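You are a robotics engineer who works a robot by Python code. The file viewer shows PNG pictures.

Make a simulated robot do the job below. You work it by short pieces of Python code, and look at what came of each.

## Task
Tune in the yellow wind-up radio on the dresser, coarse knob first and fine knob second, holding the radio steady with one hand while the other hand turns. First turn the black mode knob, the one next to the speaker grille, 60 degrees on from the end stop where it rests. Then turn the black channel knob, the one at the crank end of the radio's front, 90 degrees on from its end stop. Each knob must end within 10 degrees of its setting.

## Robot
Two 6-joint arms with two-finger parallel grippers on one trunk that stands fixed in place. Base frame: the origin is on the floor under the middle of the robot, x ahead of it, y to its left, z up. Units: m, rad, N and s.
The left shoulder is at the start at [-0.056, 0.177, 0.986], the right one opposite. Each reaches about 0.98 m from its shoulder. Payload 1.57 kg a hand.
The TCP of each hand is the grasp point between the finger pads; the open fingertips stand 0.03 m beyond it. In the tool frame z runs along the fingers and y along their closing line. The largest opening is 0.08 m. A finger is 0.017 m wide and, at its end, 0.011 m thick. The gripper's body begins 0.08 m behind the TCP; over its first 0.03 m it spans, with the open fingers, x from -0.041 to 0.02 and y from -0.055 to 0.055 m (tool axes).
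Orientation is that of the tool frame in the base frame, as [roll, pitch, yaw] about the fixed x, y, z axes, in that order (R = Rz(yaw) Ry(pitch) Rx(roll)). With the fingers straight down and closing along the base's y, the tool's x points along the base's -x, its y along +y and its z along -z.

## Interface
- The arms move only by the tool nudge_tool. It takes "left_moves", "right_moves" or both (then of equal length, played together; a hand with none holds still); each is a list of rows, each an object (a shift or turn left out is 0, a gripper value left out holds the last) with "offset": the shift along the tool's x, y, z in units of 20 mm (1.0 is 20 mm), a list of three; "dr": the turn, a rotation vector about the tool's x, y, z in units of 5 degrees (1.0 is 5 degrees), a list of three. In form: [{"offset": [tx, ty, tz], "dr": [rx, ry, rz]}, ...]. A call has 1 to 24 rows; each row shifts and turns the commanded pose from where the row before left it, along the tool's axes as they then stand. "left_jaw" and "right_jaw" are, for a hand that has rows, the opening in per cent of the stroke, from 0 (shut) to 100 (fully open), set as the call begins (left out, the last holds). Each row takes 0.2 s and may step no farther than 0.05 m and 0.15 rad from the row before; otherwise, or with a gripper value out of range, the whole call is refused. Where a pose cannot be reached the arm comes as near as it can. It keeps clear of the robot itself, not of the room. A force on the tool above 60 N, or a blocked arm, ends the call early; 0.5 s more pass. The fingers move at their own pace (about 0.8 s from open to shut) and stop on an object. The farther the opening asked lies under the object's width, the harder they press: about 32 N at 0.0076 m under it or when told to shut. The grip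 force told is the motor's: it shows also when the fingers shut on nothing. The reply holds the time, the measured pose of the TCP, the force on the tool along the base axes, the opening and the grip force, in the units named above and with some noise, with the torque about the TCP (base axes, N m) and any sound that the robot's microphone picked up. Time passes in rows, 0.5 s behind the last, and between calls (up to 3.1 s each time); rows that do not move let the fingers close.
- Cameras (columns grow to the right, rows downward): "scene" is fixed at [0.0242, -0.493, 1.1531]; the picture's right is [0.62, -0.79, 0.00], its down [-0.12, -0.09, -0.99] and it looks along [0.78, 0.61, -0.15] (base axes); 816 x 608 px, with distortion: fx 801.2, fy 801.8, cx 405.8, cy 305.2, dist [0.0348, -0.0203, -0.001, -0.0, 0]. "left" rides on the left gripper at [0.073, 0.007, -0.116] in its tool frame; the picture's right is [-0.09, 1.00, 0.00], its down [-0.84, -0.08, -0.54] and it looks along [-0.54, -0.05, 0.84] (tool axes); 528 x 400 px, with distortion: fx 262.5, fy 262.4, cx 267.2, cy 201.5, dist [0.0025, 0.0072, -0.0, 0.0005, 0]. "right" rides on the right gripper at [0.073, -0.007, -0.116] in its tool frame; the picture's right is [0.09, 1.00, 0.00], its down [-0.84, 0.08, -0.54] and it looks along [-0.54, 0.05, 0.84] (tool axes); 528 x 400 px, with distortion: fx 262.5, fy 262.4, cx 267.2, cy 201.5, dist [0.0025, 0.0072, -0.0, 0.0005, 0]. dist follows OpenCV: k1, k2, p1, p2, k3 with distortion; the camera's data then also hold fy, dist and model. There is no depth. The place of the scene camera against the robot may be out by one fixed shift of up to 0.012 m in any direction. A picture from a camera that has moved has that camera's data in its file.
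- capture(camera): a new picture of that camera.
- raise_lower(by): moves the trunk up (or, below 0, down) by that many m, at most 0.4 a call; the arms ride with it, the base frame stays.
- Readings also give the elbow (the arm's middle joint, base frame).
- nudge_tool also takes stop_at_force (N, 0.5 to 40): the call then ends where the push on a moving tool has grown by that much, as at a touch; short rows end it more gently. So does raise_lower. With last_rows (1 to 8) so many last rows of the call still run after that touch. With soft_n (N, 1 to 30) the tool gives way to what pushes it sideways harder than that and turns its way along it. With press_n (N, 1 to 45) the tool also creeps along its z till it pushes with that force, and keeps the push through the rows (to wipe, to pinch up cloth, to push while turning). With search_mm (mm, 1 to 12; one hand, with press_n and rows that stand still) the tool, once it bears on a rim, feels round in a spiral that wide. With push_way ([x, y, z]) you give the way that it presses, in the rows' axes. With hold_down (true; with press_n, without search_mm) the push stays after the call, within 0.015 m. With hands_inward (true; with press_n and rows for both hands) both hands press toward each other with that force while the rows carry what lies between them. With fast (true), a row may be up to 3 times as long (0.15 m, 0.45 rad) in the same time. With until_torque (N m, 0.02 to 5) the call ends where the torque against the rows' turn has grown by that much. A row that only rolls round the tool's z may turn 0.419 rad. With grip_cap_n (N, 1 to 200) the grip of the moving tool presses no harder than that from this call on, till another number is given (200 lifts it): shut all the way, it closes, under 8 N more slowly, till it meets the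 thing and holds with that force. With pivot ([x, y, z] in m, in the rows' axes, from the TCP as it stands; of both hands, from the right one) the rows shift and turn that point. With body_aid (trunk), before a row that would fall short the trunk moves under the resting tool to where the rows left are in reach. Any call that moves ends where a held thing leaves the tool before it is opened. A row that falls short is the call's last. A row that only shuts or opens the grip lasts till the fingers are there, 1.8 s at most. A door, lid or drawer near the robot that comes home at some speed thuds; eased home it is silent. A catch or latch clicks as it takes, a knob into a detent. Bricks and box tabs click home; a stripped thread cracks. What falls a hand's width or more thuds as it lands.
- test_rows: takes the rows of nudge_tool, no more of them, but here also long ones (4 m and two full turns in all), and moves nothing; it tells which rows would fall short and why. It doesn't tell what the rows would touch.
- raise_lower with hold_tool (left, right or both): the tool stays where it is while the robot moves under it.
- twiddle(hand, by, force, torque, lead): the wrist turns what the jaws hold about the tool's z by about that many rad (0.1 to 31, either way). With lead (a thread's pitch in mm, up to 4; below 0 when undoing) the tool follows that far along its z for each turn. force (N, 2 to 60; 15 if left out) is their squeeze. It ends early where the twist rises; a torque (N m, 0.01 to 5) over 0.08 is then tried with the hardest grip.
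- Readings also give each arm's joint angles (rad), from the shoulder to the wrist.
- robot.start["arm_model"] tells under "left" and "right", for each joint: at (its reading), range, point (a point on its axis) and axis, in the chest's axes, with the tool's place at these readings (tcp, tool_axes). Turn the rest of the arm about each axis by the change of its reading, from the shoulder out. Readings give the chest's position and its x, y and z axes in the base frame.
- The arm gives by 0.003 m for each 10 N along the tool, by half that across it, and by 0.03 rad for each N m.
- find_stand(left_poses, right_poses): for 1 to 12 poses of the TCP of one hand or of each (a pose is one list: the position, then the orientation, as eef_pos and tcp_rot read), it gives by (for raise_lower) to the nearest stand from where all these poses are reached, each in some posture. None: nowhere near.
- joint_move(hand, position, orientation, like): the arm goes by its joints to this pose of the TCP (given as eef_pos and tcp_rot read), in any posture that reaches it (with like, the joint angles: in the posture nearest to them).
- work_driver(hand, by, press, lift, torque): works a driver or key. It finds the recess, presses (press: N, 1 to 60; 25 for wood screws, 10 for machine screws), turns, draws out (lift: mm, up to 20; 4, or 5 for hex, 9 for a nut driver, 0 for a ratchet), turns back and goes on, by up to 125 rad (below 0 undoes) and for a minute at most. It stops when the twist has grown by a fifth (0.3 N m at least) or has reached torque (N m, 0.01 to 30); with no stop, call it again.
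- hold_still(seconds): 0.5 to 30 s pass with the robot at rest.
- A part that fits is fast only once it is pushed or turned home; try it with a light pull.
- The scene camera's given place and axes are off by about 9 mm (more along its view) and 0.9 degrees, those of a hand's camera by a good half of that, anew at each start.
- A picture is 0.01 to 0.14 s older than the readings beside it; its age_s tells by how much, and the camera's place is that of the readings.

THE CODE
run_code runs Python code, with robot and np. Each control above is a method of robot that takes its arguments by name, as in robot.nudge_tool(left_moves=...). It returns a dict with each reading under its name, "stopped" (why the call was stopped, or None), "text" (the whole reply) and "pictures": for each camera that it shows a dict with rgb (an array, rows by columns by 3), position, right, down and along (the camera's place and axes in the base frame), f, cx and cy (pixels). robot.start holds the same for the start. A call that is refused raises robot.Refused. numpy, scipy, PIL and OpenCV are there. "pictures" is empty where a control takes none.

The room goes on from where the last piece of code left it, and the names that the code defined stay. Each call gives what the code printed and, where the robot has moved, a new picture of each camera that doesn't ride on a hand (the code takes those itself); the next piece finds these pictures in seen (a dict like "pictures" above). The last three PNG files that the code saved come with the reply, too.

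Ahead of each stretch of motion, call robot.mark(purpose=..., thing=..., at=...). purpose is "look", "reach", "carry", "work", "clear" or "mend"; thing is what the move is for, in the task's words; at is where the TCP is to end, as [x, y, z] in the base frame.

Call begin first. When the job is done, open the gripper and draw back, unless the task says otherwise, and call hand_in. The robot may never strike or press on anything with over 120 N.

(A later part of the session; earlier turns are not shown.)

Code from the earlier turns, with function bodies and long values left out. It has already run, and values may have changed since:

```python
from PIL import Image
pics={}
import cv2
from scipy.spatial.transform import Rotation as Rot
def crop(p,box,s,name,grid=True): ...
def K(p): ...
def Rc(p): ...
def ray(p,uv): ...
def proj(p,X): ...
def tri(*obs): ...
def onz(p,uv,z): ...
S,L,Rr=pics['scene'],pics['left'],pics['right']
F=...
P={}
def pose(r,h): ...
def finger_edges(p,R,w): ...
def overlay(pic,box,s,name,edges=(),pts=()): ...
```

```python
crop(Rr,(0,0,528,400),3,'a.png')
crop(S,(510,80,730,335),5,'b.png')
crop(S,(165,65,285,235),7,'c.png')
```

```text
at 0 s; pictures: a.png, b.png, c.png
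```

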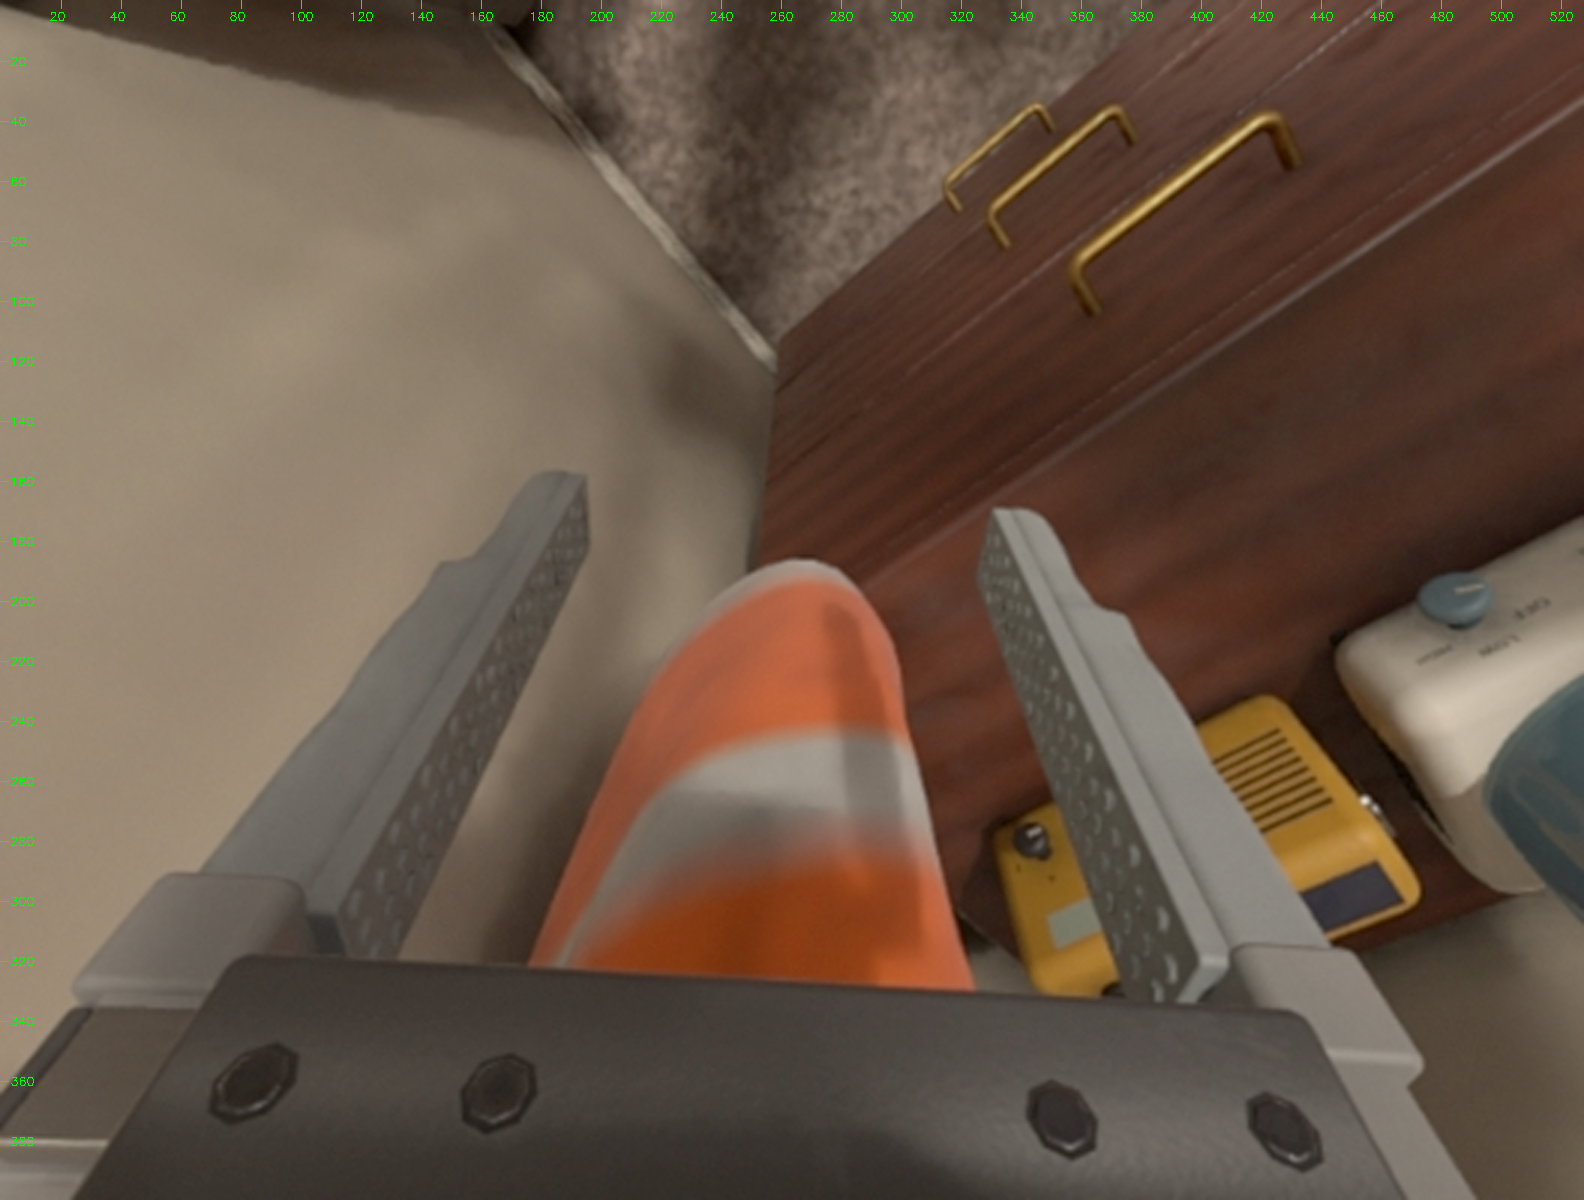

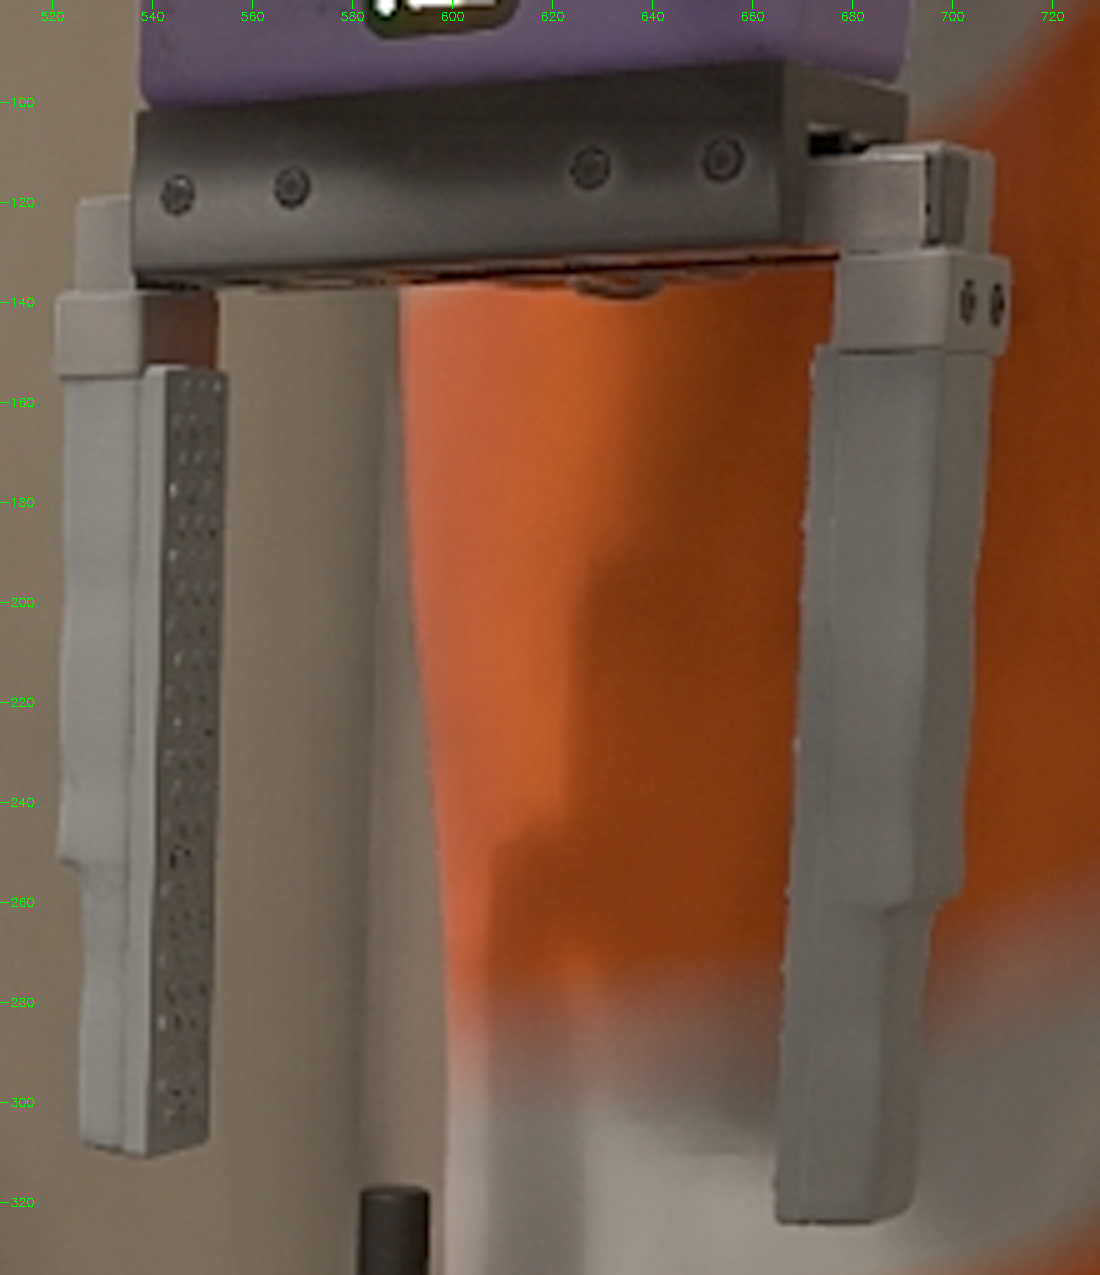

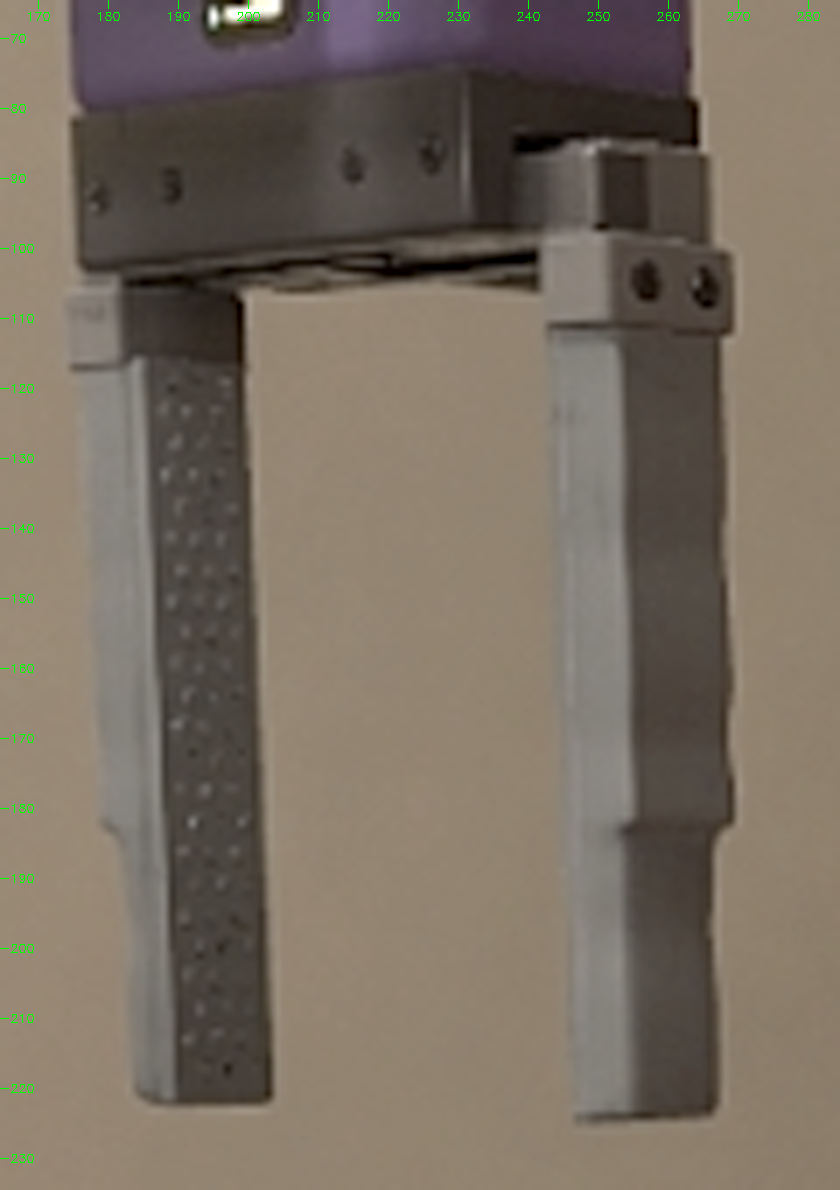

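```python
from scipy.optimize import least_squares
rr=[robot.capture(camera='left') for i in range(1)]
print(rr[0].keys())
pL0,RL0=pose(robot.start,'left'); pR0,RR0=pose(robot.start,'right')
# nominal mounts (tool frame)
MOUNT={'left':(RL0.T@(L['position']-pL0),RL0.T@Rc(L)),'right':(RR0.T@(Rr['position']-pR0),RR0.T@Rc(Rr))}
print(MOUNT)
S['cam']='scene';L['cam']='left';Rr['cam']='right'
def corr(p,c):
    d=c[p['cam']]; R=Rot.from_matrix(Rc(p)).as_matrix(); q=dict(p)
    q['position']=p['position']+R@d[:3]; R2=R@Rot.from_rotvec(d[3:6]).as_matrix()
    q['right'],q['down'],q['along']=R2.T; return q
def gfeat(g):
    xs,zs,y1,y2,zb,hw,xf,zt=g
    return {'tn-':[xf,-hw,zt],'tf-':[-xf,-hw,zt],'tn+':[xf,hw,zt],'tf+':[-xf,hw,zt],'b-':[xf,-hw,zb],'b+':[xf,hw,zb],'bf+':[-xf,hw,zb],
            's0':[xs,-y2,zs],'s1':[xs,-y1,zs],'s2':[xs,y1,zs],'s3':[xs,y2,zs]}
GO=[(L,(pL0,RL0),{'tn-':(206.5,163.8),'tf-':(211.7,187),'tn+':(338,154.3),'tf+':(337.3,177),'b-':(141.5,297),'b+':(413.5,283),'s0':(117.3,342),'s1':(185.2,339),'s2':(358.7,331.7),'s3':(434.5,329.2)}),
(Rr,(pR0,RR0),{'tn-':(195,158),'tf-':(196,182),'tn+':(330.7,169),'tf+':(325.3,192),'b-':(112,303.5),'b+':(400,318.5),'s0':(84,360.6),'s1':(165.8,364),'s2':(353.5,372.7),'s3':(427.8,376.7)}),
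(S,(pR0,RR0),{'tn+':(539,310.8),'tf+':(551.2,308),'tn-':(664.7,324),'b+':(542.7,153),'bf+':(555,153.7),'b-':(672.5,149),'s3':(545,118.4),'s2':(568,117),'s1':(627.6,113.1),'s0':(654,111.5)}),
(S,(pL0,RL0),{'tn+':(189.7,222),'tf+':(203.3,221.8),'tn-':(246.5,224.5),'b+':(185.7,115.5),'s3':(178.7,92.7),'s2':(189,91.2),'s1':(215,88),'s0':(226.3,86.6)})]
F.pop('stknob',None);F.pop('lidknob',None)
g0=np.array([.02,-.09,.02,.037,-.068,.04,.0085,.03]); gs=np.array([.002,.01,.01,.01,.01,.0003,.0005,.0005])
def BA(F,GO,extra=None):
    names=list(F)
    X0=np.array([tri(*F[k])[0] for k in names])
    sig={'scene':[.01,.01,.015,.012,.012,.012],'left':[.003,.003,.004,.007,.007,.007],'right':[.003,.003,.004,.007,.007,.007]}
    def unpack(x): return {'scene':x[:6],'left':x[6:12],'right':x[12:18]},x[18:26],dict(zip(names,x[26:].reshape(-1,3)))
    def res(x):
        c,g,X=unpack(x); r=[c[k]/sig[k] for k in c]+[(g-g0)/gs]; gf=gfeat(g); cache={}
        def cp(p):
            if id(p) not in cache: cache[id(p)]=corr(p,c)
            return cache[id(p)]
        for p,(t,R),o in GO:
            r.append(((proj(cp(p),np.array([t+R@gf[k] for k in o]))-np.array(list(o.values())))/0.9).ravel())
        for k in names:
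            for p,uv in F[k]: r.append((proj(cp(p),X[k])[0]-uv)/0.6)
        if extra: r.append(np.array(extra(X)))
        return np.concatenate(r)
    s=least_squares(res,np.r_[np.zeros(18),g0,X0.ravel()],x_scale=0.01)
    print('cost',s.cost,len(s.fun),len(s.x),np.abs(s.fun).max())
    cov=np.linalg.inv(s.jac.T@s.jac); sd=np.sqrt(np.diag(cov))
    return unpack(s.x),unpack(sd)
ex=lambda X:[(X['panelFL'][2]-X['panelBL'][2])/.0003,(X['panelFL'][2]-X['panelBR'][2])/.0003,*((X['grTL']-X['grBL'])[:2]/.0003),*((X['dispTR']-X['dispBR'])[:2]/.0003)]
(C,g,P),sd=BA(F,GO,ex)
print(C,g);print(sd[0])
for k in P: print(k,P[k],sd[2][k])
```

```text
dict_keys(['stopped', 'text', 'taken', 'pictures'])
{'left': (array([ 0.0724,  0.0068, -0.1158]), array([[-0.094 , -0.8365, -0.5398],
       [ 0.9955, -0.0781, -0.0525],
       [ 0.0018, -0.5424,  0.8402]])), 'right': (array([ 0.0723, -0.008 , -0.116 ]), array([[ 0.0914, -0.8382, -0.5375],
       [ 0.9958,  0.0765,  0.0498],
       [-0.0006, -0.54  ,  0.8417]]))}
cost 13.637461550153755 152 56 1.8734531173525186
{'scene': array([-0.0029,  0.0017,  0.0187,  0.0062, -0.0025,  0.0025]), 'left': array([-0.0023,  0.0027, -0.0038,  0.0074, -0.0039, -0.007 ]), 'right': array([ 0.0043, -0.0022,  0.0008, -0.0027,  0.0002,  0.0006])} [ 0.0189 -0.0887  0.0184  0.0335 -0.0687  0.0406  0.0081  0.03  ]
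{'scene': array([0.0018, 0.0015, 0.0018, 0.0023, 0.0027, 0.002 ]), 'left': array([0.0003, 0.0005, 0.0007, 0.0029, 0.0027, 0.0027]), 'right': array([0.0002, 0.0005, 0.0007, 0.003 , 0.0019, 0.0021])}
panelFL [0.692  0.0133 0.9736] [0.0012 0.0009 0.001 ]
panelBL [0.7185 0.0406 0.9737] [0.0014 0.001  0.001 ]
panelBR [ 0.7901 -0.0286  0.9736] [0.0019 0.0011 0.0011]
grTL [0.68   0.002  0.9477] [0.002  0.0015 0.0013]
grBL [0.68   0.002  0.8987] [0.002  0.0015 0.0015]
dispTR [ 0.7898 -0.1065  0.9616] [0.0029 0.0015 0.0016]
dispBR [ 0.7898 -0.1065  0.9411] [0.0029 0.0015 0.0017]
4 [ 0.7823 -0.0997  0.9211] [0.0034 0.0018 0.0019]
7 [ 0.7972 -0.1118  0.903 ] [0.0036 0.0018 0.0021]
mark2 [ 0.7654 -0.1095  0.9031] [0.0032 0.0016 0.0019]
at 0 s; pictures: none, as the robot has not moved
```

```python
Sc,Lc,Rcc=corr(S,C),corr(L,C),corr(Rr,C)
U=(P['dispTR']-P['grTL']);U[2]=0;U/=np.linalg.norm(U); Z=np.array([0,0,1.]); V=np.cross(Z,U)
O=P['grTL']*[1,1,0]; B=np.array([U,V,Z]).T
print(U,V,np.degrees(np.arctan2(V[1],V[0])))
loc=lambda X:(np.array(X)-O)@B
glob=lambda x:O+np.array(x)@B.T
for k in P: print(k,loc(P[k]))
def onv(p,uv,v=0):
    o,d=ray(p,uv); o=loc(o); d=d@B; return o+d*(v-o[1])/d[1]
for k,uv,v in [('k1',(516,428.5),-.019),('k2',(567.5,426.3),-.019),('k1L',(505.5,428.5),-.017),('k1R',(526.5,428.5),-.017),('radio',(512.5,408),0),('1',(545,423),0),('footL',(428,463.5),0.008),('footR',(577.5,457.5),0.008),('left',(410.5,400),0.05),('right',(592,380),.008),('crank top',(588,316.5),.03),('hub',(549.5,348),.03),('panFR',(518.5,355),.016)]:
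    print(k,onv(Sc,uv,v))
zt=onv(Sc,(428,463.5),.005)[2]
for k,p,uv in [('dresser corner',Sc,(746,535)),('front edge',Sc,(400,553)),('front edge',Sc,(0,577)),('back',Sc,(190,401)),('side',Sc,(595,415)),('L front',Lc,(170,0)),('L front',Lc,(80,184)),('L side',Lc,(123,252)),('L back',Lc,(412,210)),('st footR',Sc,(378,471)),('st footL',Sc,(226,477)),('book',Sc,(166,546))]:
    print(k,loc(onz(p,uv,zt)))
for p,uv in [(Rcc,(160,12)),(Rcc,(255,122)),(Lc,(70,40)),(Lc,(130,82))]: print('wall',loc(onz(p,uv,0.08)))
print('lidknob',loc(tri((Sc,(300,238)),(Lc,(332,286)))[0]))
print('stknob',loc(tri((Sc,(337,444)),(Rcc,(484,199)),(Lc,(227,153)))[0]))
for uv in [(373,253),(228,253),(389,420),(213,420)]: print('steamer',onv(Sc,uv,.105),onv(Sc,uv,.0))
print('shoulders',loc([-.056,.177,.986]),loc([-.056,-.177,.986]),'hands',loc(pL0),loc(pR0),'scene',loc(Sc['position']))
# vest visual hull
polys={'scene':[(585,-400),(590,137),(598,250),(600,400),(603,470),(612,515),(625,528),(650,534),(690,529),(740,512),(769,490),(775,450),(800,360),(816,290),(900,0),(900,-400)],
'right':[(265,186),(280,189),(292,202),(299,218),(302,245),(312,290),(325,329),(440,700),(1200,3000),(-1200,3000),(0,700),(176,321),(198,270),(218,225),(235,202),(250,190)],
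'left':[(0,187),(25,179),(45,174),(62,178),(80,195),(92,222),(94,238),(85,258),(55,295),(25,333),(0,358),(-600,1000),(-2000,1000),(-2000,300)]}
us=np.arange(-.1,.35,.004);vs=np.arange(-.55,.05,.004)
import matplotlib; matplotlib.use('Agg'); import matplotlib.pyplot as plt
from matplotlib.path import Path
fig,ax=plt.subplots(2,3,figsize=(15,12))
hull=[]
for a,z in zip(ax.ravel(),[.9,.93,.98,1.05,1.12,1.2]):
    G=np.array(np.meshgrid(us,vs,[z])).reshape(3,-1).T; X=glob(G); m=np.zeros(len(G))
    for p in (Sc,Lc,Rcc):
        Y=(X-p['position'])@Rc(p); uv=Y[:,:2]/Y[:,2:]*p['f']+[p['cx'],p['cy']]
        if p is Sc: uv=proj(p,X)
        m+=Path(polys[p['cam']]).contains_points(uv)&(Y[:,2]>0)
    a.scatter(G[:,0],G[:,1],c=m,s=6,vmin=0,vmax=3);a.set_aspect('equal');a.set_title(str(z));a.grid()
    a.plot([.143,.143],[0,-.5],'r');a.plot([.088,.088],[0,-.5],'r')
plt.tight_layout();plt.savefig('a.png')
```

```text
[ 0.7112 -0.703   0.    ] [ 0.703   0.7112 -0.    ] 45.32953186908807
panelFL [0.0006 0.0165 0.9736]
panelBL [0.0003 0.0545 0.9737]
panelBR [0.0999 0.0556 0.9736]
grTL [0.     0.     0.9477]
grBL [-0.     -0.      0.8987]
dispTR [ 0.1544 -0.      0.9616]
dispBR [ 0.1544 -0.      0.9411]
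4 [ 0.1443 -0.0004  0.9211]
7 [0.1634 0.0015 0.903 ]
mark2 [ 0.1392 -0.0192  0.9031]
k1 [ 0.0889 -0.019   0.9045]
k2 [ 0.1433 -0.019   0.9047]
k1L [ 0.0784 -0.017   0.9043]
k1R [ 0.1005 -0.017   0.9034]
radio [0.0899 0.     0.9208]
1 [0.1252 0.     0.9033]
footL [0.0019 0.008  0.8617]
footR [0.1644 0.008  0.8611]
left [-0.0112  0.05    0.9196]
right [0.178 0.008 0.946]
crank top [0.1794 0.03   1.0108]
hub [0.1376 0.03   0.9773]
panFR [0.0997 0.016  0.9736]
dresser corner [ 0.2369 -0.1995  0.8627]
front edge [-0.0514 -0.1977  0.8627]
front edge [-0.3504 -0.1968  0.8627]
back [-0.2821  0.2949  0.8627]
side [0.2385 0.1572 0.8627]
L front [-0.1997 -0.1908  0.8627]
L front [ 0.1326 -0.1892  0.8627]
L side [ 0.2395 -0.0649  0.8627]
L back [-0.2074  0.3047  0.8627]
st footR [-0.0525 -0.0106  0.8627]
st footL [-0.2049 -0.0075  0.8627]
book [-0.2373 -0.1602  0.8627]
wall [ 0.2628 -0.6631  0.08  ]
wall [ 0.2621 -0.1629  0.08  ]
wall [ 0.2559 -0.6536  0.08  ]
wall [ 0.249  -0.4155  0.08  ]
lidknob [-0.1282  0.1075  1.0932]
stknob [-0.0949 -0.0277  0.8983]
steamer [-0.0464  0.105   1.0763] [-0.0549  0.      1.0847]
steamer [-0.2063  0.105   1.0782] [-0.1961  0.      1.0864]
steamer [-0.0294  0.105   0.8816] [-0.0399  0.      0.9128]
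steamer [-0.2293  0.105   0.8896] [-0.2164  0.      0.9198]
shoulders [-0.6464 -0.393   0.986 ] [-0.3975 -0.6447  0.986 ] hands [-0.1962 -0.0262  1.1467] [ 0.0613 -0.3247  1.1007] scene [-0.119  -0.7946  1.1486]
Traceback (most recent call last):
  File "code7", line 26, in <module>
    import matplotlib; matplotlib.use('Agg'); import matplotlib.pyplot as plt
    ^^^^^^^^^^^^^^^^^
ModuleNotFoundError: No module named 'matplotlib'
at 0 s; pictures: none, as the robot has not moved
```

```python
def inpoly(poly,uv):
    poly=np.array(poly,float); x,y=uv.T; ins=np.zeros(len(uv),bool)
    for (x1,y1),(x2,y2) in zip(poly,np.roll(poly,-1,0)):
        if y1!=y2: ins^=((y1>y)!=(y2>y))&(x<(x2-x1)*(y-y1)/(y2-y1)+x1)
    return ins
def vestm(G):
    X=glob(G); m=[]
    for p in (Sc,Lc,Rcc):
        Y=(X-p['position'])@Rc(p); uv=Y[:,:2]/Y[:,2:]*p['f']+[p['cx'],p['cy']]
        m.append(inpoly(polys[p['cam']],uv)&(Y[:,2]>0))
    return np.array(m).T
us=np.arange(-.1,.35,.001);vs=np.arange(.05,-.55,-.001); tiles=[]
for z in [.9,.93,.98,1.05,1.12,1.2]:
    G=np.array(np.meshgrid(us,vs,[z])).reshape(3,-1).T; m=vestm(G)
    im=(m*90+m.all(1)[:,None]*160).astype(np.uint8).reshape(len(vs),len(us),3).copy()
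    f=lambda u,v:(int((u+.1)*1000),int((.05-v)*1000))
    for u in (.089,.144,.26): cv2.line(im,f(u,0),f(u,-.55),(255,0,0),1)
    for v in (0,-.1,-.2,-.3,-.4): cv2.line(im,f(-.1,v),f(.35,v),(120,120,120),1)
    cv2.putText(im,str(z),(5,20),0,.7,(255,255,255)); tiles.append(im)
    A=G[m.all(1)]
    if len(A): print(z,A.min(0),A.max(0),A[A[:,0].argmin()])
Image.fromarray(np.vstack([np.hstack(tiles[:3]),np.hstack(tiles[3:])])).save('a.png')
```

```text
0.9 [ 0.116 -0.253  0.9  ] [ 0.309 -0.117  0.9  ] [ 0.116 -0.208  0.9  ]
0.93 [ 0.106 -0.264  0.93 ] [ 0.315 -0.113  0.93 ] [ 0.106 -0.218  0.93 ]
0.98 [ 0.096 -0.283  0.98 ] [ 0.326 -0.108  0.98 ] [ 0.096 -0.235  0.98 ]
1.05 [ 0.08  -0.308  1.05 ] [ 0.335 -0.107  1.05 ] [ 0.08  -0.269  1.05 ]
1.12 [ 0.064 -0.33   1.12 ] [ 0.346 -0.108  1.12 ] [ 0.064 -0.301  1.12 ]
1.2 [ 0.044 -0.354  1.2  ] [ 0.349 -0.113  1.2  ] [ 0.044 -0.337  1.2  ]
at 0 s; pictures: a.png
```

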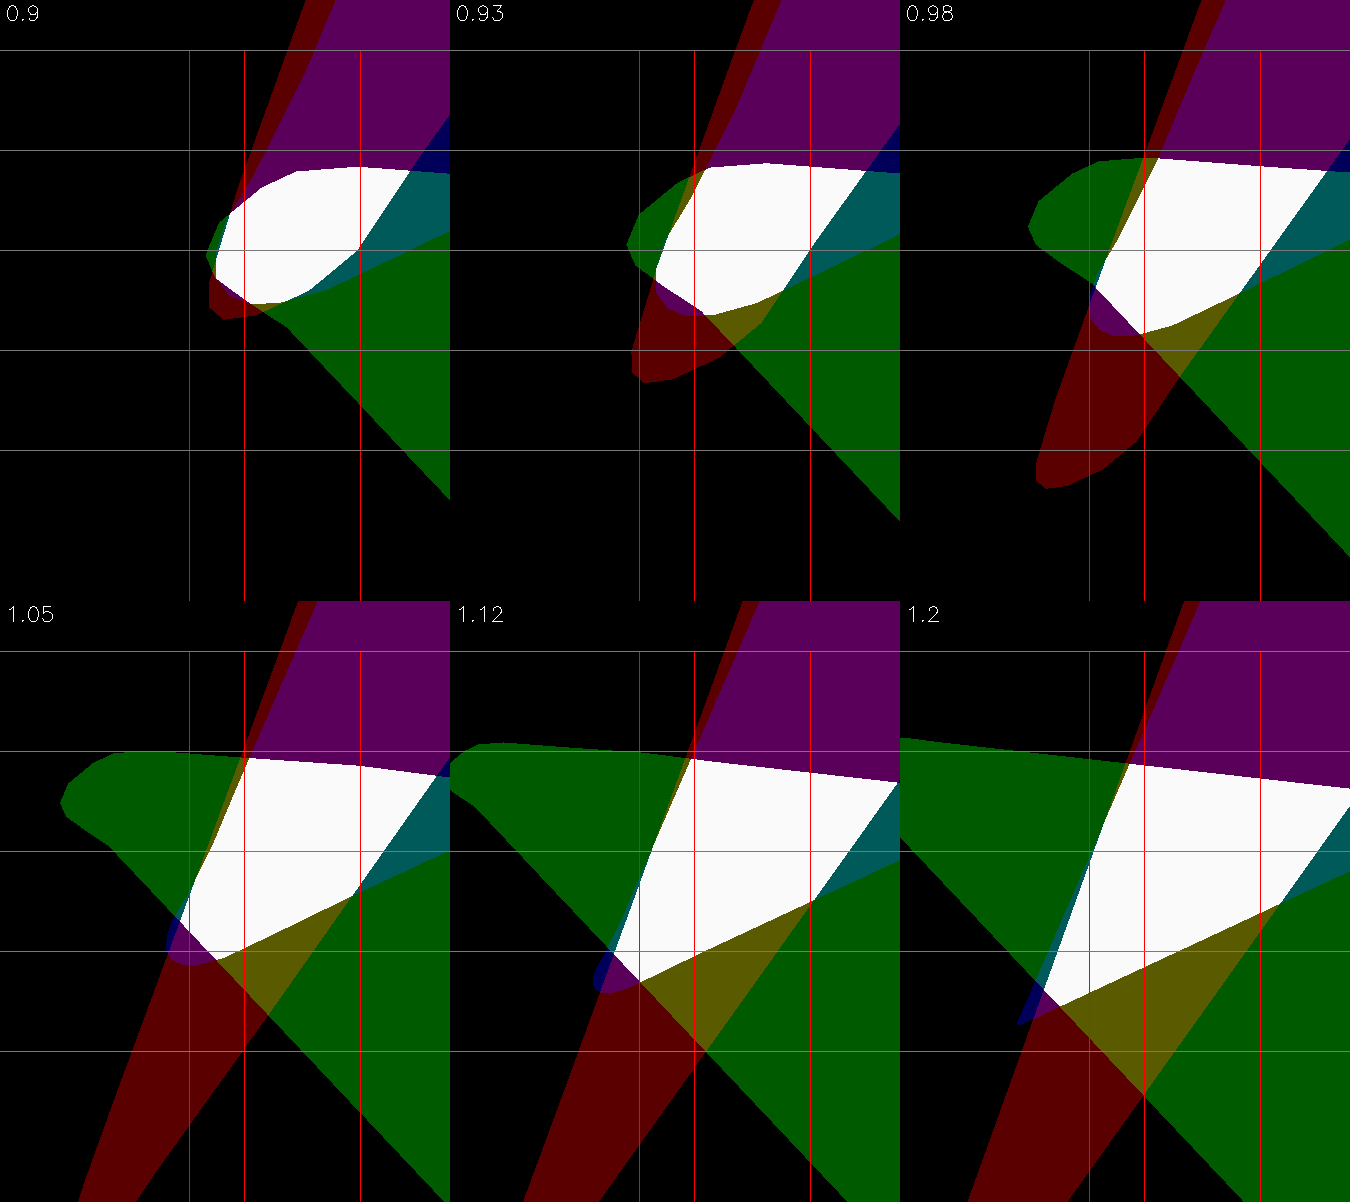

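```python
def eul(R): return Rot.from_matrix(R).as_euler('xyz')
def hold_pose(u,beta,ztip=0.945,cam=-1,v=0.0355):
    b=np.radians(beta); z=np.array([np.sin(b),0,-np.cos(b)]); x=cam*np.array([np.cos(b),0,np.sin(b)]); y=np.cross(z,x)
    return glob(np.array([u,v,ztip])-0.03*z),B@np.array([x,y,z]).T
def knob_pose(c,th,ph,side=1,over=0.005):
    t,f=np.radians([th,ph]); rad=np.array([np.sin(f),0,np.cos(f)]); out=np.array([0,-1.,0])
    z=-(np.sin(t)*rad+np.cos(t)*out); x=side*(np.cos(t)*rad-np.sin(t)*out); y=np.cross(z,x)
    return glob(np.array(c)+(over-0.03)*z),B@np.array([x,y,z]).T
pl=lambda pr:[*map(float,pr[0]),*map(float,eul(pr[1]))]
for u in (.02,.05):
  for beta in (0,10,20,30,40):
    r=robot.find_stand(left_poses=[pl(hold_pose(u,beta))]); print(u,beta,r['text'])
k1=np.array([.089,-.015,.904]);k2=np.array([.1437,-.015,.904])
for side in (1,-1):
    print(robot.find_stand(right_poses=[pl(knob_pose(k,50,ph,side)) for k in (k1,k2) for ph in (-82,-50,-22)])['text'])
```

```text
0.02 0 by: None
0.02 10 by: None
0.02 20 by: None
0.02 30 by: 0.0
0.02 40 by: 0.0
0.05 0 by: None
0.05 10 by: None
0.05 20 by: None
0.05 30 by: None
0.05 40 by: 0.0
by: 0.0
by: 0.0
at 0 s; pictures: scene
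```

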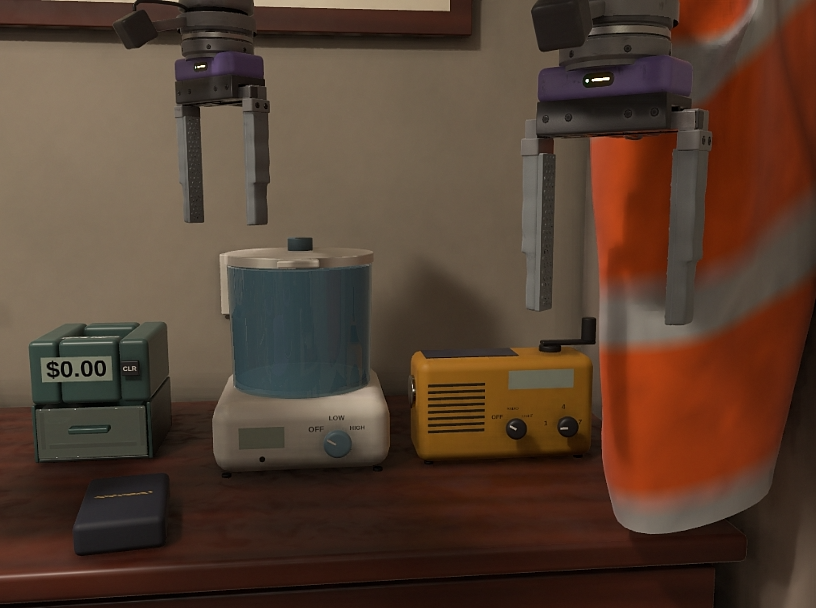

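```python
CH=np.array(robot.start['chest position']); RCH=np.array(robot.start['chest axes']).T
rx=lambda a:Rot.from_rotvec([a,0,0]).as_matrix(); ry=lambda a:Rot.from_rotvec([0,a,0]).as_matrix(); rz=lambda a:Rot.from_rotvec([0,0,a]).as_matrix()
def ik(h,p,R,dz=0,flip=False):
    s=1 if h=='left' else -1; ch=CH+RCH[:,2]*dz
    sh=np.array([.03,s*.1766,0]); Rr_=RCH.T@R; w=RCH.T@(p-ch)-.22*Rr_[:,2]; d=w-sh
    a=np.arctan2(d[1],d[0]); r=np.hypot(*d[:2])-.1; D=np.hypot(r,d[2]); l1,l2=.3432,.3168
    g=np.arctan2(r,d[2]); Dc=min(D,.6599)
    q2=g-np.arccos((l1*l1+Dc*Dc-l2*l2)/(2*l1*Dc)); q4=g+np.arccos((l2*l2+Dc*Dc-l1*l1)/(2*l2*Dc))
    M=rz(-a)@Rr_@ry(np.pi/2).T  # = rx(A) ry(Bq) rx(Cq)
    A,Bq,Cq=Rot.from_matrix(M).as_euler('XYX')
    if flip: A,Bq,Cq=A-np.sign(A)*np.pi,-Bq,Cq-np.sign(Cq)*np.pi
    e=np.array([np.cos(a),np.sin(a),0]); el=sh+l1*(np.sin(q2)*e+[0,0,np.cos(q2)])
    W=lambda x:ch+RCH@x
    return dict(q=np.array([s*a,q2,0,q4,-s*A,Bq,-s*Cq]),D=D,sh=W(sh),el=W(el),w0=W(w-.1*e),w=W(w))
for h in ('left','right'): print(ik(h,*pose(robot.start,h)),robot.start[h+'_joint angles'])
# steamer lid outline from left camera
for uv in [(228.5,252),(230,272),(238,287),(256,301),(237,208),(244.5,195),(260,205),(290,192),(320,189),(218,223),(232,235),(382,278),(365,295)]:
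    x=loc(onz(Lc,uv,1.077)); print(uv,x,np.hypot(*(x[:2]-[-.128,.1075])))
for u in (.05,.07,.09):
  for beta in (32,36,40,44,48,52):
    pr=hold_pose(u,beta,.95,1); r=robot.find_stand(left_poses=[pl(pr)]); k=ik('left',*pr); print(u,beta,r['text'],round(k['D'],3),round(ik('left',*pr,.055)['D'],3),k['q'])
crop(S,(205,225,395,300),7,'a.png')
```

```text
{'q': array([-0.108 ,  0.4171,  0.    ,  1.0845, -0.0167,  1.4236,  0.1098]), 'D': np.float64(0.6236541972123824), 'sh': array([-0.0564,  0.1771,  0.9855]), 'el': array([0.1263, 0.1621, 1.2756]), 'w0': array([0.4234, 0.1319, 1.3813]), 'w': array([0.5218, 0.1212, 1.3667])} [-0.106, 0.412, 0.0, 1.091, -0.016, 1.424, 0.108]
{'q': array([ 0.1907,  0.2954,  0.    ,  1.3022,  0.0279,  1.4243, -0.1931]), 'D': np.float64(0.5782536236369898), 'sh': array([-0.0564, -0.1761,  0.9855]), 'el': array([ 0.0887, -0.195 ,  1.2959]), 'w0': array([ 0.3977, -0.2529,  1.3351]), 'w': array([ 0.4949, -0.2719,  1.3207])} [0.19, 0.298, 0.0, 1.306, 0.028, 1.426, -0.192]
(228.5, 252) [-0.087   0.0099  1.077 ] 0.10589466977000693
(230, 272) [-0.065   0.0272  1.077 ] 0.1020998942775217
(238, 287) [-0.0515  0.0473  1.077 ] 0.09737795236315243
(256, 301) [-0.0454  0.0769  1.077 ] 0.08805644101864303
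(237, 208) [-0.1345 -0.0143  1.077 ] 0.12198384081761725
(244.5, 195) [-0.1493 -0.0172  1.077 ] 0.1265366358096809
(260, 205) [-0.1498 -0.0008  1.077 ] 0.1105075678271602
(290, 192) [-0.1761  0.0103  1.077 ] 0.10840503622796036
(320, 189) [-0.1941  0.0275  1.077 ] 0.10378239606352628
(218, 223) [-0.1101 -0.0179  1.077 ] 0.12668409914996498
(232, 235) [-0.1068  0.      1.077 ] 0.10956365631026789
(382, 278) [-0.1602  0.1543  1.077 ] 0.05681725308512248
(365, 295) [-0.1313  0.1623  1.077 ] 0.05487465488099518
0.05 32 by: None 0.639 0.617 [-0.1364  0.8784  0.      1.385   0.3673  0.9966  2.3586]
0.05 36 by: 0.0 0.625 0.604 [-0.123   0.8174  0.      1.4707  0.4366  0.9536  2.3095]
0.05 40 by: 0.0 0.612 0.591 [-0.1099  0.7731  0.      1.5432  0.511   0.9139  2.2559]
0.05 44 by: 0.0 0.599 0.579 [-0.0972  0.7402  0.      1.6084  0.5905  0.878   2.1977]
0.05 48 by: 0.0 0.587 0.568 [-0.085   0.7163  0.      1.669   0.6751  0.846   2.1351]
0.05 52 by: 0.0 0.575 0.557 [-0.0734  0.7     0.      1.7263  0.7645  0.8183  2.0684]
0.07 32 by: None 0.654 0.633 [-0.1538  1.0024  0.      1.2663  0.3567  0.9905  2.378 ]
0.07 36 by: None 0.64 0.619 [-0.141   0.9032  0.      1.3928  0.4249  0.9461  2.3296]
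0.07 40 by: 0.0 0.627 0.606 [-0.1284  0.844   0.      1.4809  0.4984  0.905   2.2764]
0.07 44 by: 0.0 0.614 0.594 [-0.1162  0.8024  0.      1.5548  0.5772  0.8675  2.2184]
0.07 48 by: 0.0 0.602 0.583 [-0.1045  0.7726  0.      1.6209  0.6613  0.8339  2.1557]
0.07 52 by: 0.0 0.59 0.572 [-0.0934  0.7519  0.      1.682   0.7507  0.8045  2.0885]
0.09 32 by: None 0.67 0.649 [-0.1703  1.1198  0.      1.1547  0.3464  0.9848  2.3966]
0.09 36 by: None 0.656 0.635 [-0.1581  1.0367  0.      1.2632  0.4135  0.9391  2.3489]
0.09 40 by: None 0.642 0.622 [-0.1461  0.933   0.      1.3988  0.486   0.8966  2.2962]
0.09 44 by: None 0.629 0.61 [-0.1344  0.8754  0.      1.4894  0.5641  0.8577  2.2385]
0.09 48 by: 0.0 0.617 0.598 [-0.1231  0.8364  0.      1.5645  0.6478  0.8226  2.1758]
0.09 52 by: 0.0 0.605 0.588 [-0.1125  0.8096  0.      1.6312  0.737   0.7916  2.1081]
at 0 s; pictures: scene, a.png
```

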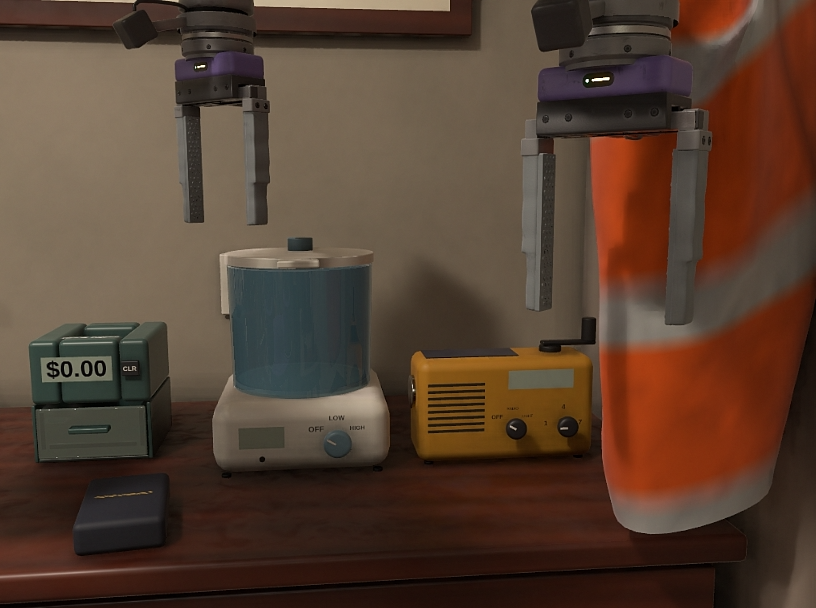

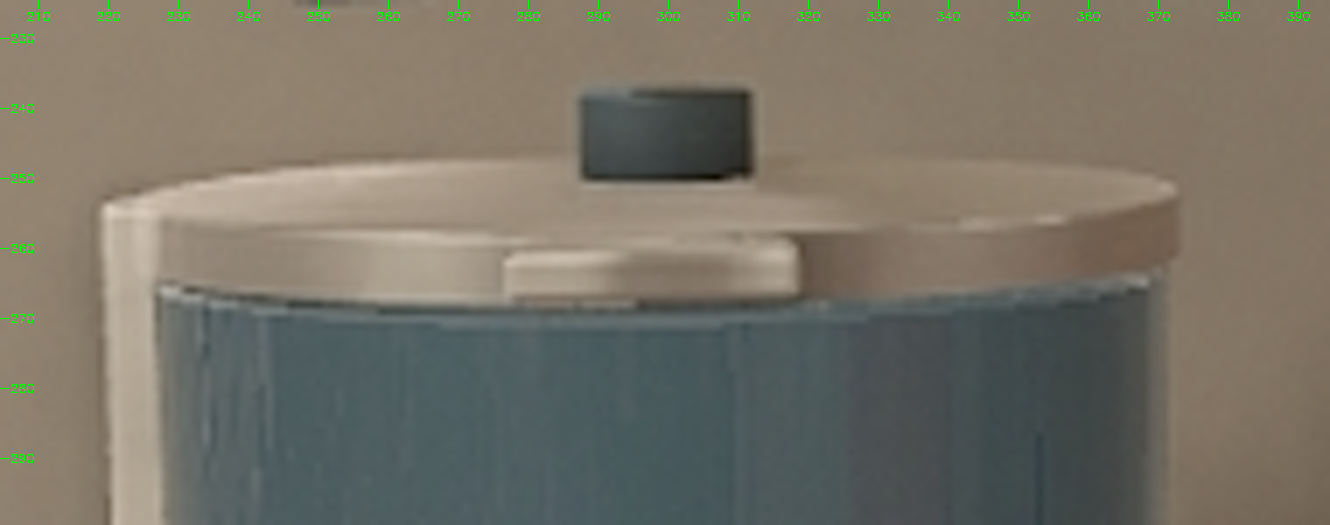

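```python
from scipy.spatial import cKDTree
G=np.array(np.meshgrid(np.arange(0,.27,.004),np.arange(-.45,-.08,.004),np.arange(.86,1.5,.01))).reshape(3,-1).T
VEST=cKDTree(G[vestm(G).all(1)])
def boxpts(lo,hi,st=.008):
    ax=[np.linspace(a,b,max(2,int((b-a)/st)+1)) for a,b in zip(lo,hi)]
    G=np.array(np.meshgrid(*ax)).reshape(3,-1).T
    return G[(np.isclose(G,lo)|np.isclose(G,hi)).any(1)]
def cyl(a,b,r,n=16):
    d=b-a;l=np.linalg.norm(d);d=d/l;e=np.cross(d,[.3,.5,.81]);e/=np.linalg.norm(e);f=np.cross(d,e)
    t=np.linspace(0,2*np.pi,n,endpoint=False); ring=r*(np.outer(np.cos(t),e)+np.outer(np.sin(t),f))
    return np.concatenate([a+d*s+ring for s in np.linspace(0,l,int(l/.015)+2)])
def parts(h,p,R,w=.03):
    T=lambda X:loc(p+X@R.T); k=ik(h,p,R)
    fing=np.concatenate([boxpts([-.0085,w/2,-.005],[.0085,w/2+.011,.03],.004),boxpts([-.009,w/2,-.09],[.009,w/2+.018,-.005])]); fing=np.r_[fing,fing*[1,-1,1]]
    body=np.r_[boxpts([-.041,-.04,-.125],[.02,.04,-.078]),cyl(np.array([0,0,-.12]),np.array([0,0,-.2]),.037)]
    cam=MOUNT[h][0]+boxpts([-.018,-.018,-.034],[.018,.018,.002])@MOUNT[h][1].T
    return dict(fing=T(fing),body=T(body),cam=T(cam),wrist=loc(np.r_[cyl(k['w0'],k['w'],.048),cyl(p-.19*R[:,2],p-.25*R[:,2],.048)]),fore=loc(cyl(k['el'],k['w0'],.05))),k
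def sdbox(X,lo,hi):
    c=(np.array(lo)+hi)/2;q=np.abs(X-c)-(np.array(hi)-lo)/2
    return np.linalg.norm(np.maximum(q,0),axis=1)+np.minimum(q.max(1),0)
def sdst(X):
    q=np.c_[np.hypot(X[:,0]+.128,X[:,1]-.08)-.083,X[:,2]-1.08]
    return np.minimum.reduce([np.linalg.norm(np.maximum(q,0),axis=1)+np.minimum(q.max(1),0),sdbox(X,[-.218,-.02,.86],[-.04,.17,.935]),sdbox(X,[-.15,-.02,1.06],[-.106,.02,1.08]),sdbox(X,[-.11,-.04,.88],[-.08,0,.915]),sdbox(X,[-.143,.06,1.07],[-.113,.125,1.096])])
OBS={'vest':lambda X:VEST.query(X,distance_upper_bound=.1)[0],'table':lambda X:sdbox(X,[-1,-.198,0],[.24,.3,.8625]),'steam':sdst,'radio':lambda X:sdbox(X,[-.011,0,.866],[.178,.071,.973]),'book':lambda X:sdbox(X,[-.32,-.175,.86],[-.23,-.05,.885])}
def clear(h,p,R,w=.03,other=None):
    pa,k=parts(h,p,R,w); out={}; ob=dict(OBS)
    if other is not None:
        t=cKDTree(np.concatenate(list(other.values()))); ob['other']=lambda X:t.query(X,distance_upper_bound=.15)[0]
    for n,f in ob.items():
        d={a:f(X).min() for a,X in pa.items()}; a=min(d,key=d.get); out[n]=(d[a],a)
    return out,k
def fmt(o,lim=.06): return ' '.join(f"{n}:{v[0]*1000:.0f}({v[1]})" for n,v in o[0].items() if v[0]<lim)+f" D={o[1]['D']:.3f} q={np.round(o[1]['q'][[0,1,3,4,5,6]],2)}"
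def press_pose(u,psi,al,up=0,v=.0355):
    s,a=np.radians([psi,al]); hd=np.array([np.sin(s),np.cos(s),0]); z=np.cos(a)*hd-np.sin(a)*Z; x=-np.sin(a)*hd-np.cos(a)*Z
    return glob(np.array([u,v,.9736+up])-.03*z-.0085*x),B@np.array([x,np.cross(z,x),z]).T
for u in (.04,.06):
  for psi in (35,45,55):
    for al in (45,52,60): print(u,psi,al,fmt(clear('left',*press_pose(u,psi,al),.02)))
LP=parts('left',*press_pose(.05,45,52),.02)[0]
for side in (-1,1):
 for k,ths in ((k1,(20,30,50)),(k2,(40,50,58))):
  for th in ths:
    for ph in (-84,-54,-36,-24): print(side,k[0],th,ph,fmt(clear('right',*knob_pose(k,th,ph,side),.03,LP),.04))
```

```text
0.04 35 45 steam:40(body) radio:1(fing) D=0.587 q=[-0.34  0.66  1.61 -0.57  0.79  0.77]
0.04 35 52 steam:40(body) radio:1(fing) D=0.613 q=[-0.32  0.73  1.49 -0.45  0.87  0.68]
0.04 35 60 steam:40(body) radio:1(fing) D=0.644 q=[-0.3   0.86  1.31 -0.33  0.98  0.59]
0.04 45 45 steam:27(body) radio:1(fing) D=0.576 q=[-0.3   0.61  1.64 -0.38  0.7   0.48]
0.04 45 52 steam:27(body) radio:1(fing) D=0.604 q=[-0.29  0.69  1.52 -0.29  0.8   0.41]
0.04 45 60 steam:28(body) radio:1(fing) D=0.637 q=[-0.27  0.82  1.35 -0.22  0.93  0.35]
0.04 55 45 steam:10(body) radio:1(fing) D=0.571 q=[-0.25  0.6   1.65 -0.13  0.65  0.13]
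0.04 55 52 steam:11(body) radio:1(fing) D=0.600 q=[-0.25  0.67  1.53 -0.11  0.77  0.11]
0.04 55 60 steam:12(cam) radio:1(fing) D=0.634 q=[-0.24  0.8   1.36 -0.08  0.91  0.1 ]
0.06 35 45 steam:57(body) radio:1(fing) D=0.604 q=[-0.35  0.72  1.56 -0.58  0.8   0.79]
0.06 35 52 steam:57(body) radio:1(fing) D=0.629 q=[-0.34  0.81  1.42 -0.46  0.88  0.69]
0.06 35 60 steam:57(body) radio:1(fing) D=0.660 q=[-0.32  1.07  1.1  -0.34  0.98  0.61]
0.06 45 45 steam:41(body) radio:1(fing) D=0.593 q=[-0.31  0.68  1.59 -0.4   0.7   0.5 ]
0.06 45 52 steam:41(body) radio:1(fing) D=0.620 q=[-0.3   0.76  1.46 -0.31  0.81  0.43]
0.06 45 60 steam:44(body) radio:1(fing) D=0.653 q=[-0.29  0.94  1.23 -0.23  0.93  0.37]
0.06 55 45 steam:22(body) radio:1(fing) D=0.587 q=[-0.26  0.65  1.6  -0.15  0.65  0.16]
0.06 55 52 steam:23(cam) radio:1(fing) D=0.616 q=[-0.26  0.74  1.47 -0.12  0.77  0.14]
0.06 55 60 steam:22(cam) radio:1(fing) D=0.650 q=[-0.26  0.91  1.26 -0.1   0.91  0.12]
-1 0.089 20 -84 vest:1(cam) table:3(body) radio:7(fing) D=0.473 q=[0.   0.81 2.36 1.79 0.46 2.98]
-1 0.089 20 -54 vest:2(cam) table:10(cam) radio:7(fing) D=0.481 q=[ 0.02  0.74  2.25  1.42  0.52 -2.48]
-1 0.089 20 -36 vest:1(cam) table:2(cam) radio:7(fing) D=0.494 q=[ 0.04  0.73  2.18  1.3   0.62 -2.09]
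-1 0.089 20 -24 vest:1(cam) table:-2(cam) radio:7(fing) D=0.505 q=[ 0.06  0.74  2.14  1.26  0.7  -1.86]
-1 0.089 30 -84 vest:10(cam) table:5(body) radio:6(fing) D=0.459 q=[-0.07  0.78  2.39  2.    0.22  2.78]
-1 0.089 30 -54 vest:2(cam) table:15(fing) radio:6(fing) D=0.471 q=[-0.04  0.68  2.23  1.07  0.34 -2.16]
-1 0.089 30 -36 vest:1(cam) table:18(fing) radio:6(fing) D=0.491 q=[-0.01  0.66  2.13  0.96  0.51 -1.79]
-1 0.089 30 -24 vest:3(cam) table:22(fing) radio:6(fing) D=0.508 q=[ 0.02  0.67  2.06  0.96  0.64 -1.62]
-1 0.089 50 -84 table:9(body) steam:36(body) radio:5(fing) D=0.463 q=[-0.22  0.78  2.36 -1.79  0.31  0.29]
-1 0.089 50 -54 table:15(fing) steam:36(body) radio:5(fing) other:27(wrist) D=0.482 q=[-0.18  0.62  2.13 -0.43  0.35 -0.68]
-1 0.089 50 -36 vest:30(cam) table:19(fing) radio:5(fing) other:36(body) D=0.512 q=[-0.12  0.61  1.97  0.07  0.53 -0.96]
-1 0.089 50 -24 vest:18(cam) table:22(fing) radio:5(fing) other:39(body) D=0.537 q=[-0.08  0.64  1.88  0.29  0.67 -1.03]
-1 0.1437 40 -84 vest:1(cam) table:7(body) radio:6(fing) D=0.490 q=[-0.07  0.83  2.3   2.86  0.08  1.92]
-1 0.1437 40 -54 vest:1(cam) table:15(fing) radio:6(fing) D=0.508 q=[-0.04  0.71  2.1   0.54  0.28 -1.65]
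-1 0.1437 40 -36 vest:1(cam) table:18(fing) radio:6(fing) D=0.535 q=[ 0.    0.71  1.97  0.62  0.51 -1.49]
-1 0.1437 40 -24 vest:1(cam) table:22(fing) radio:6(fing) D=0.557 q=[ 0.03  0.74  1.88  0.69  0.66 -1.4 ]
-1 0.1437 50 -84 vest:21(cam) table:9(body) radio:5(fing) D=0.494 q=[-0.14  0.83  2.28 -1.86  0.23  0.36]
-1 0.1437 50 -54 vest:1(cam) table:15(fing) radio:5(fing) D=0.515 q=[-0.1   0.7   2.05 -0.23  0.33 -0.89]
-1 0.1437 50 -36 vest:1(cam) table:19(fing) radio:5(fing) D=0.547 q=[-0.05  0.7   1.89  0.19  0.53 -1.1 ]
-1 0.1437 50 -24 vest:1(cam) table:22(fing) radio:5(fing) D=0.574 q=[-0.01  0.75  1.78  0.37  0.69 -1.13]
-1 0.1437 58 -84 table:10(body) radio:5(fing) D=0.505 q=[-0.2   0.85  2.25 -1.71  0.42  0.21]
-1 0.1437 58 -54 vest:20(cam) table:15(fing) radio:5(fing) other:20(wrist) D=0.528 q=[-0.15  0.71  1.99 -0.59  0.46 -0.55]
-1 0.1437 58 -36 vest:4(cam) table:19(fing) radio:5(fing) other:30(wrist) D=0.563 q=[-0.09  0.72  1.82 -0.09  0.61 -0.84]
-1 0.1437 58 -24 vest:2(cam) table:23(fing) radio:5(fing) other:38(body) D=0.592 q=[-0.05  0.77  1.69  0.14  0.75 -0.94]
1 0.089 20 -84 table:1(body) radio:7(fing) D=0.473 q=[ 0.    0.81  2.36  1.79  0.46 -0.16]
1 0.089 20 -54 vest:22(body) table:7(body) radio:7(fing) D=0.481 q=[0.02 0.74 2.25 1.42 0.52 0.66]
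1 0.089 20 -36 vest:8(wrist) table:15(body) radio:7(fing) D=0.494 q=[0.04 0.73 2.18 1.3  0.62 1.05]
1 0.089 20 -24 vest:3(wrist) table:22(fing) radio:7(fing) D=0.505 q=[0.06 0.74 2.14 1.26 0.7  1.28]
1 0.089 30 -84 table:3(body) radio:6(fing) D=0.459 q=[-0.07  0.78  2.39  2.    0.22 -0.36]
1 0.089 30 -54 table:15(fing) radio:6(fing) other:30(cam) D=0.471 q=[-0.04  0.68  2.23  1.07  0.34  0.98]
1 0.089 30 -36 vest:29(body) table:18(fing) radio:6(fing) other:29(cam) D=0.491 q=[-0.01  0.66  2.13  0.96  0.51  1.35]
1 0.089 30 -24 vest:6(wrist) table:22(fing) radio:6(fing) D=0.508 q=[0.02 0.67 2.06 0.96 0.64 1.53]
1 0.089 50 -84 table:7(body) steam:-4(cam) radio:5(fing) D=0.463 q=[-0.22  0.78  2.36 -1.79  0.31 -2.85]
1 0.089 50 -54 table:15(fing) steam:40(cam) radio:5(fing) other:10(cam) D=0.482 q=[-0.18  0.62  2.13 -0.43  0.35  2.46]
1 0.089 50 -36 table:19(fing) radio:5(fing) other:3(cam) D=0.512 q=[-0.12  0.61  1.97  0.07  0.53  2.18]
1 0.089 50 -24 table:22(fing) radio:5(fing) other:1(cam) D=0.537 q=[-0.08  0.64  1.88  0.29  0.67  2.11]
1 0.1437 40 -84 vest:37(body) table:5(body) radio:6(fing) D=0.490 q=[-0.07  0.83  2.3   2.86  0.08 -1.23]
1 0.1437 40 -54 vest:13(body) table:15(fing) radio:6(fing) D=0.508 q=[-0.04  0.71  2.1   0.54  0.28  1.49]
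1 0.1437 40 -36 vest:1(body) table:18(fing) radio:6(fing) other:24(cam) D=0.535 q=[0.   0.71 1.97 0.62 0.51 1.65]
1 0.1437 40 -24 vest:1(wrist) table:22(fing) radio:6(fing) other:30(cam) D=0.557 q=[0.03 0.74 1.88 0.69 0.66 1.74]
1 0.1437 50 -84 table:7(body) steam:15(cam) radio:5(fing) D=0.494 q=[-0.14  0.83  2.28 -1.86  0.23 -2.78]
1 0.1437 50 -54 vest:29(body) table:15(fing) radio:5(fing) other:33(cam) D=0.515 q=[-0.1   0.7   2.05 -0.23  0.33  2.25]
1 0.1437 50 -36 vest:11(body) table:19(fing) radio:5(fing) other:1(cam) D=0.547 q=[-0.05  0.7   1.89  0.19  0.53  2.04]
1 0.1437 50 -24 vest:1(wrist) table:22(fing) radio:5(fing) other:6(cam) D=0.574 q=[-0.01  0.75  1.78  0.37  0.69  2.01]
1 0.1437 58 -84 table:9(body) steam:-9(cam) radio:5(fing) D=0.505 q=[-0.2   0.85  2.25 -1.71  0.42 -2.93]
1 0.1437 58 -54 table:15(fing) radio:5(fing) other:20(wrist) D=0.528 q=[-0.15  0.71  1.99 -0.59  0.46  2.59]
1 0.1437 58 -36 vest:21(body) table:19(fing) radio:5(fing) other:2(cam) D=0.563 q=[-0.09  0.72  1.82 -0.09  0.61  2.3 ]
1 0.1437 58 -24 vest:6(body) table:23(fing) radio:5(fing) other:3(cam) D=0.592 q=[-0.05  0.77  1.69  0.14  0.75  2.21]
at 0 s; pictures: none, as the robot has not moved
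```

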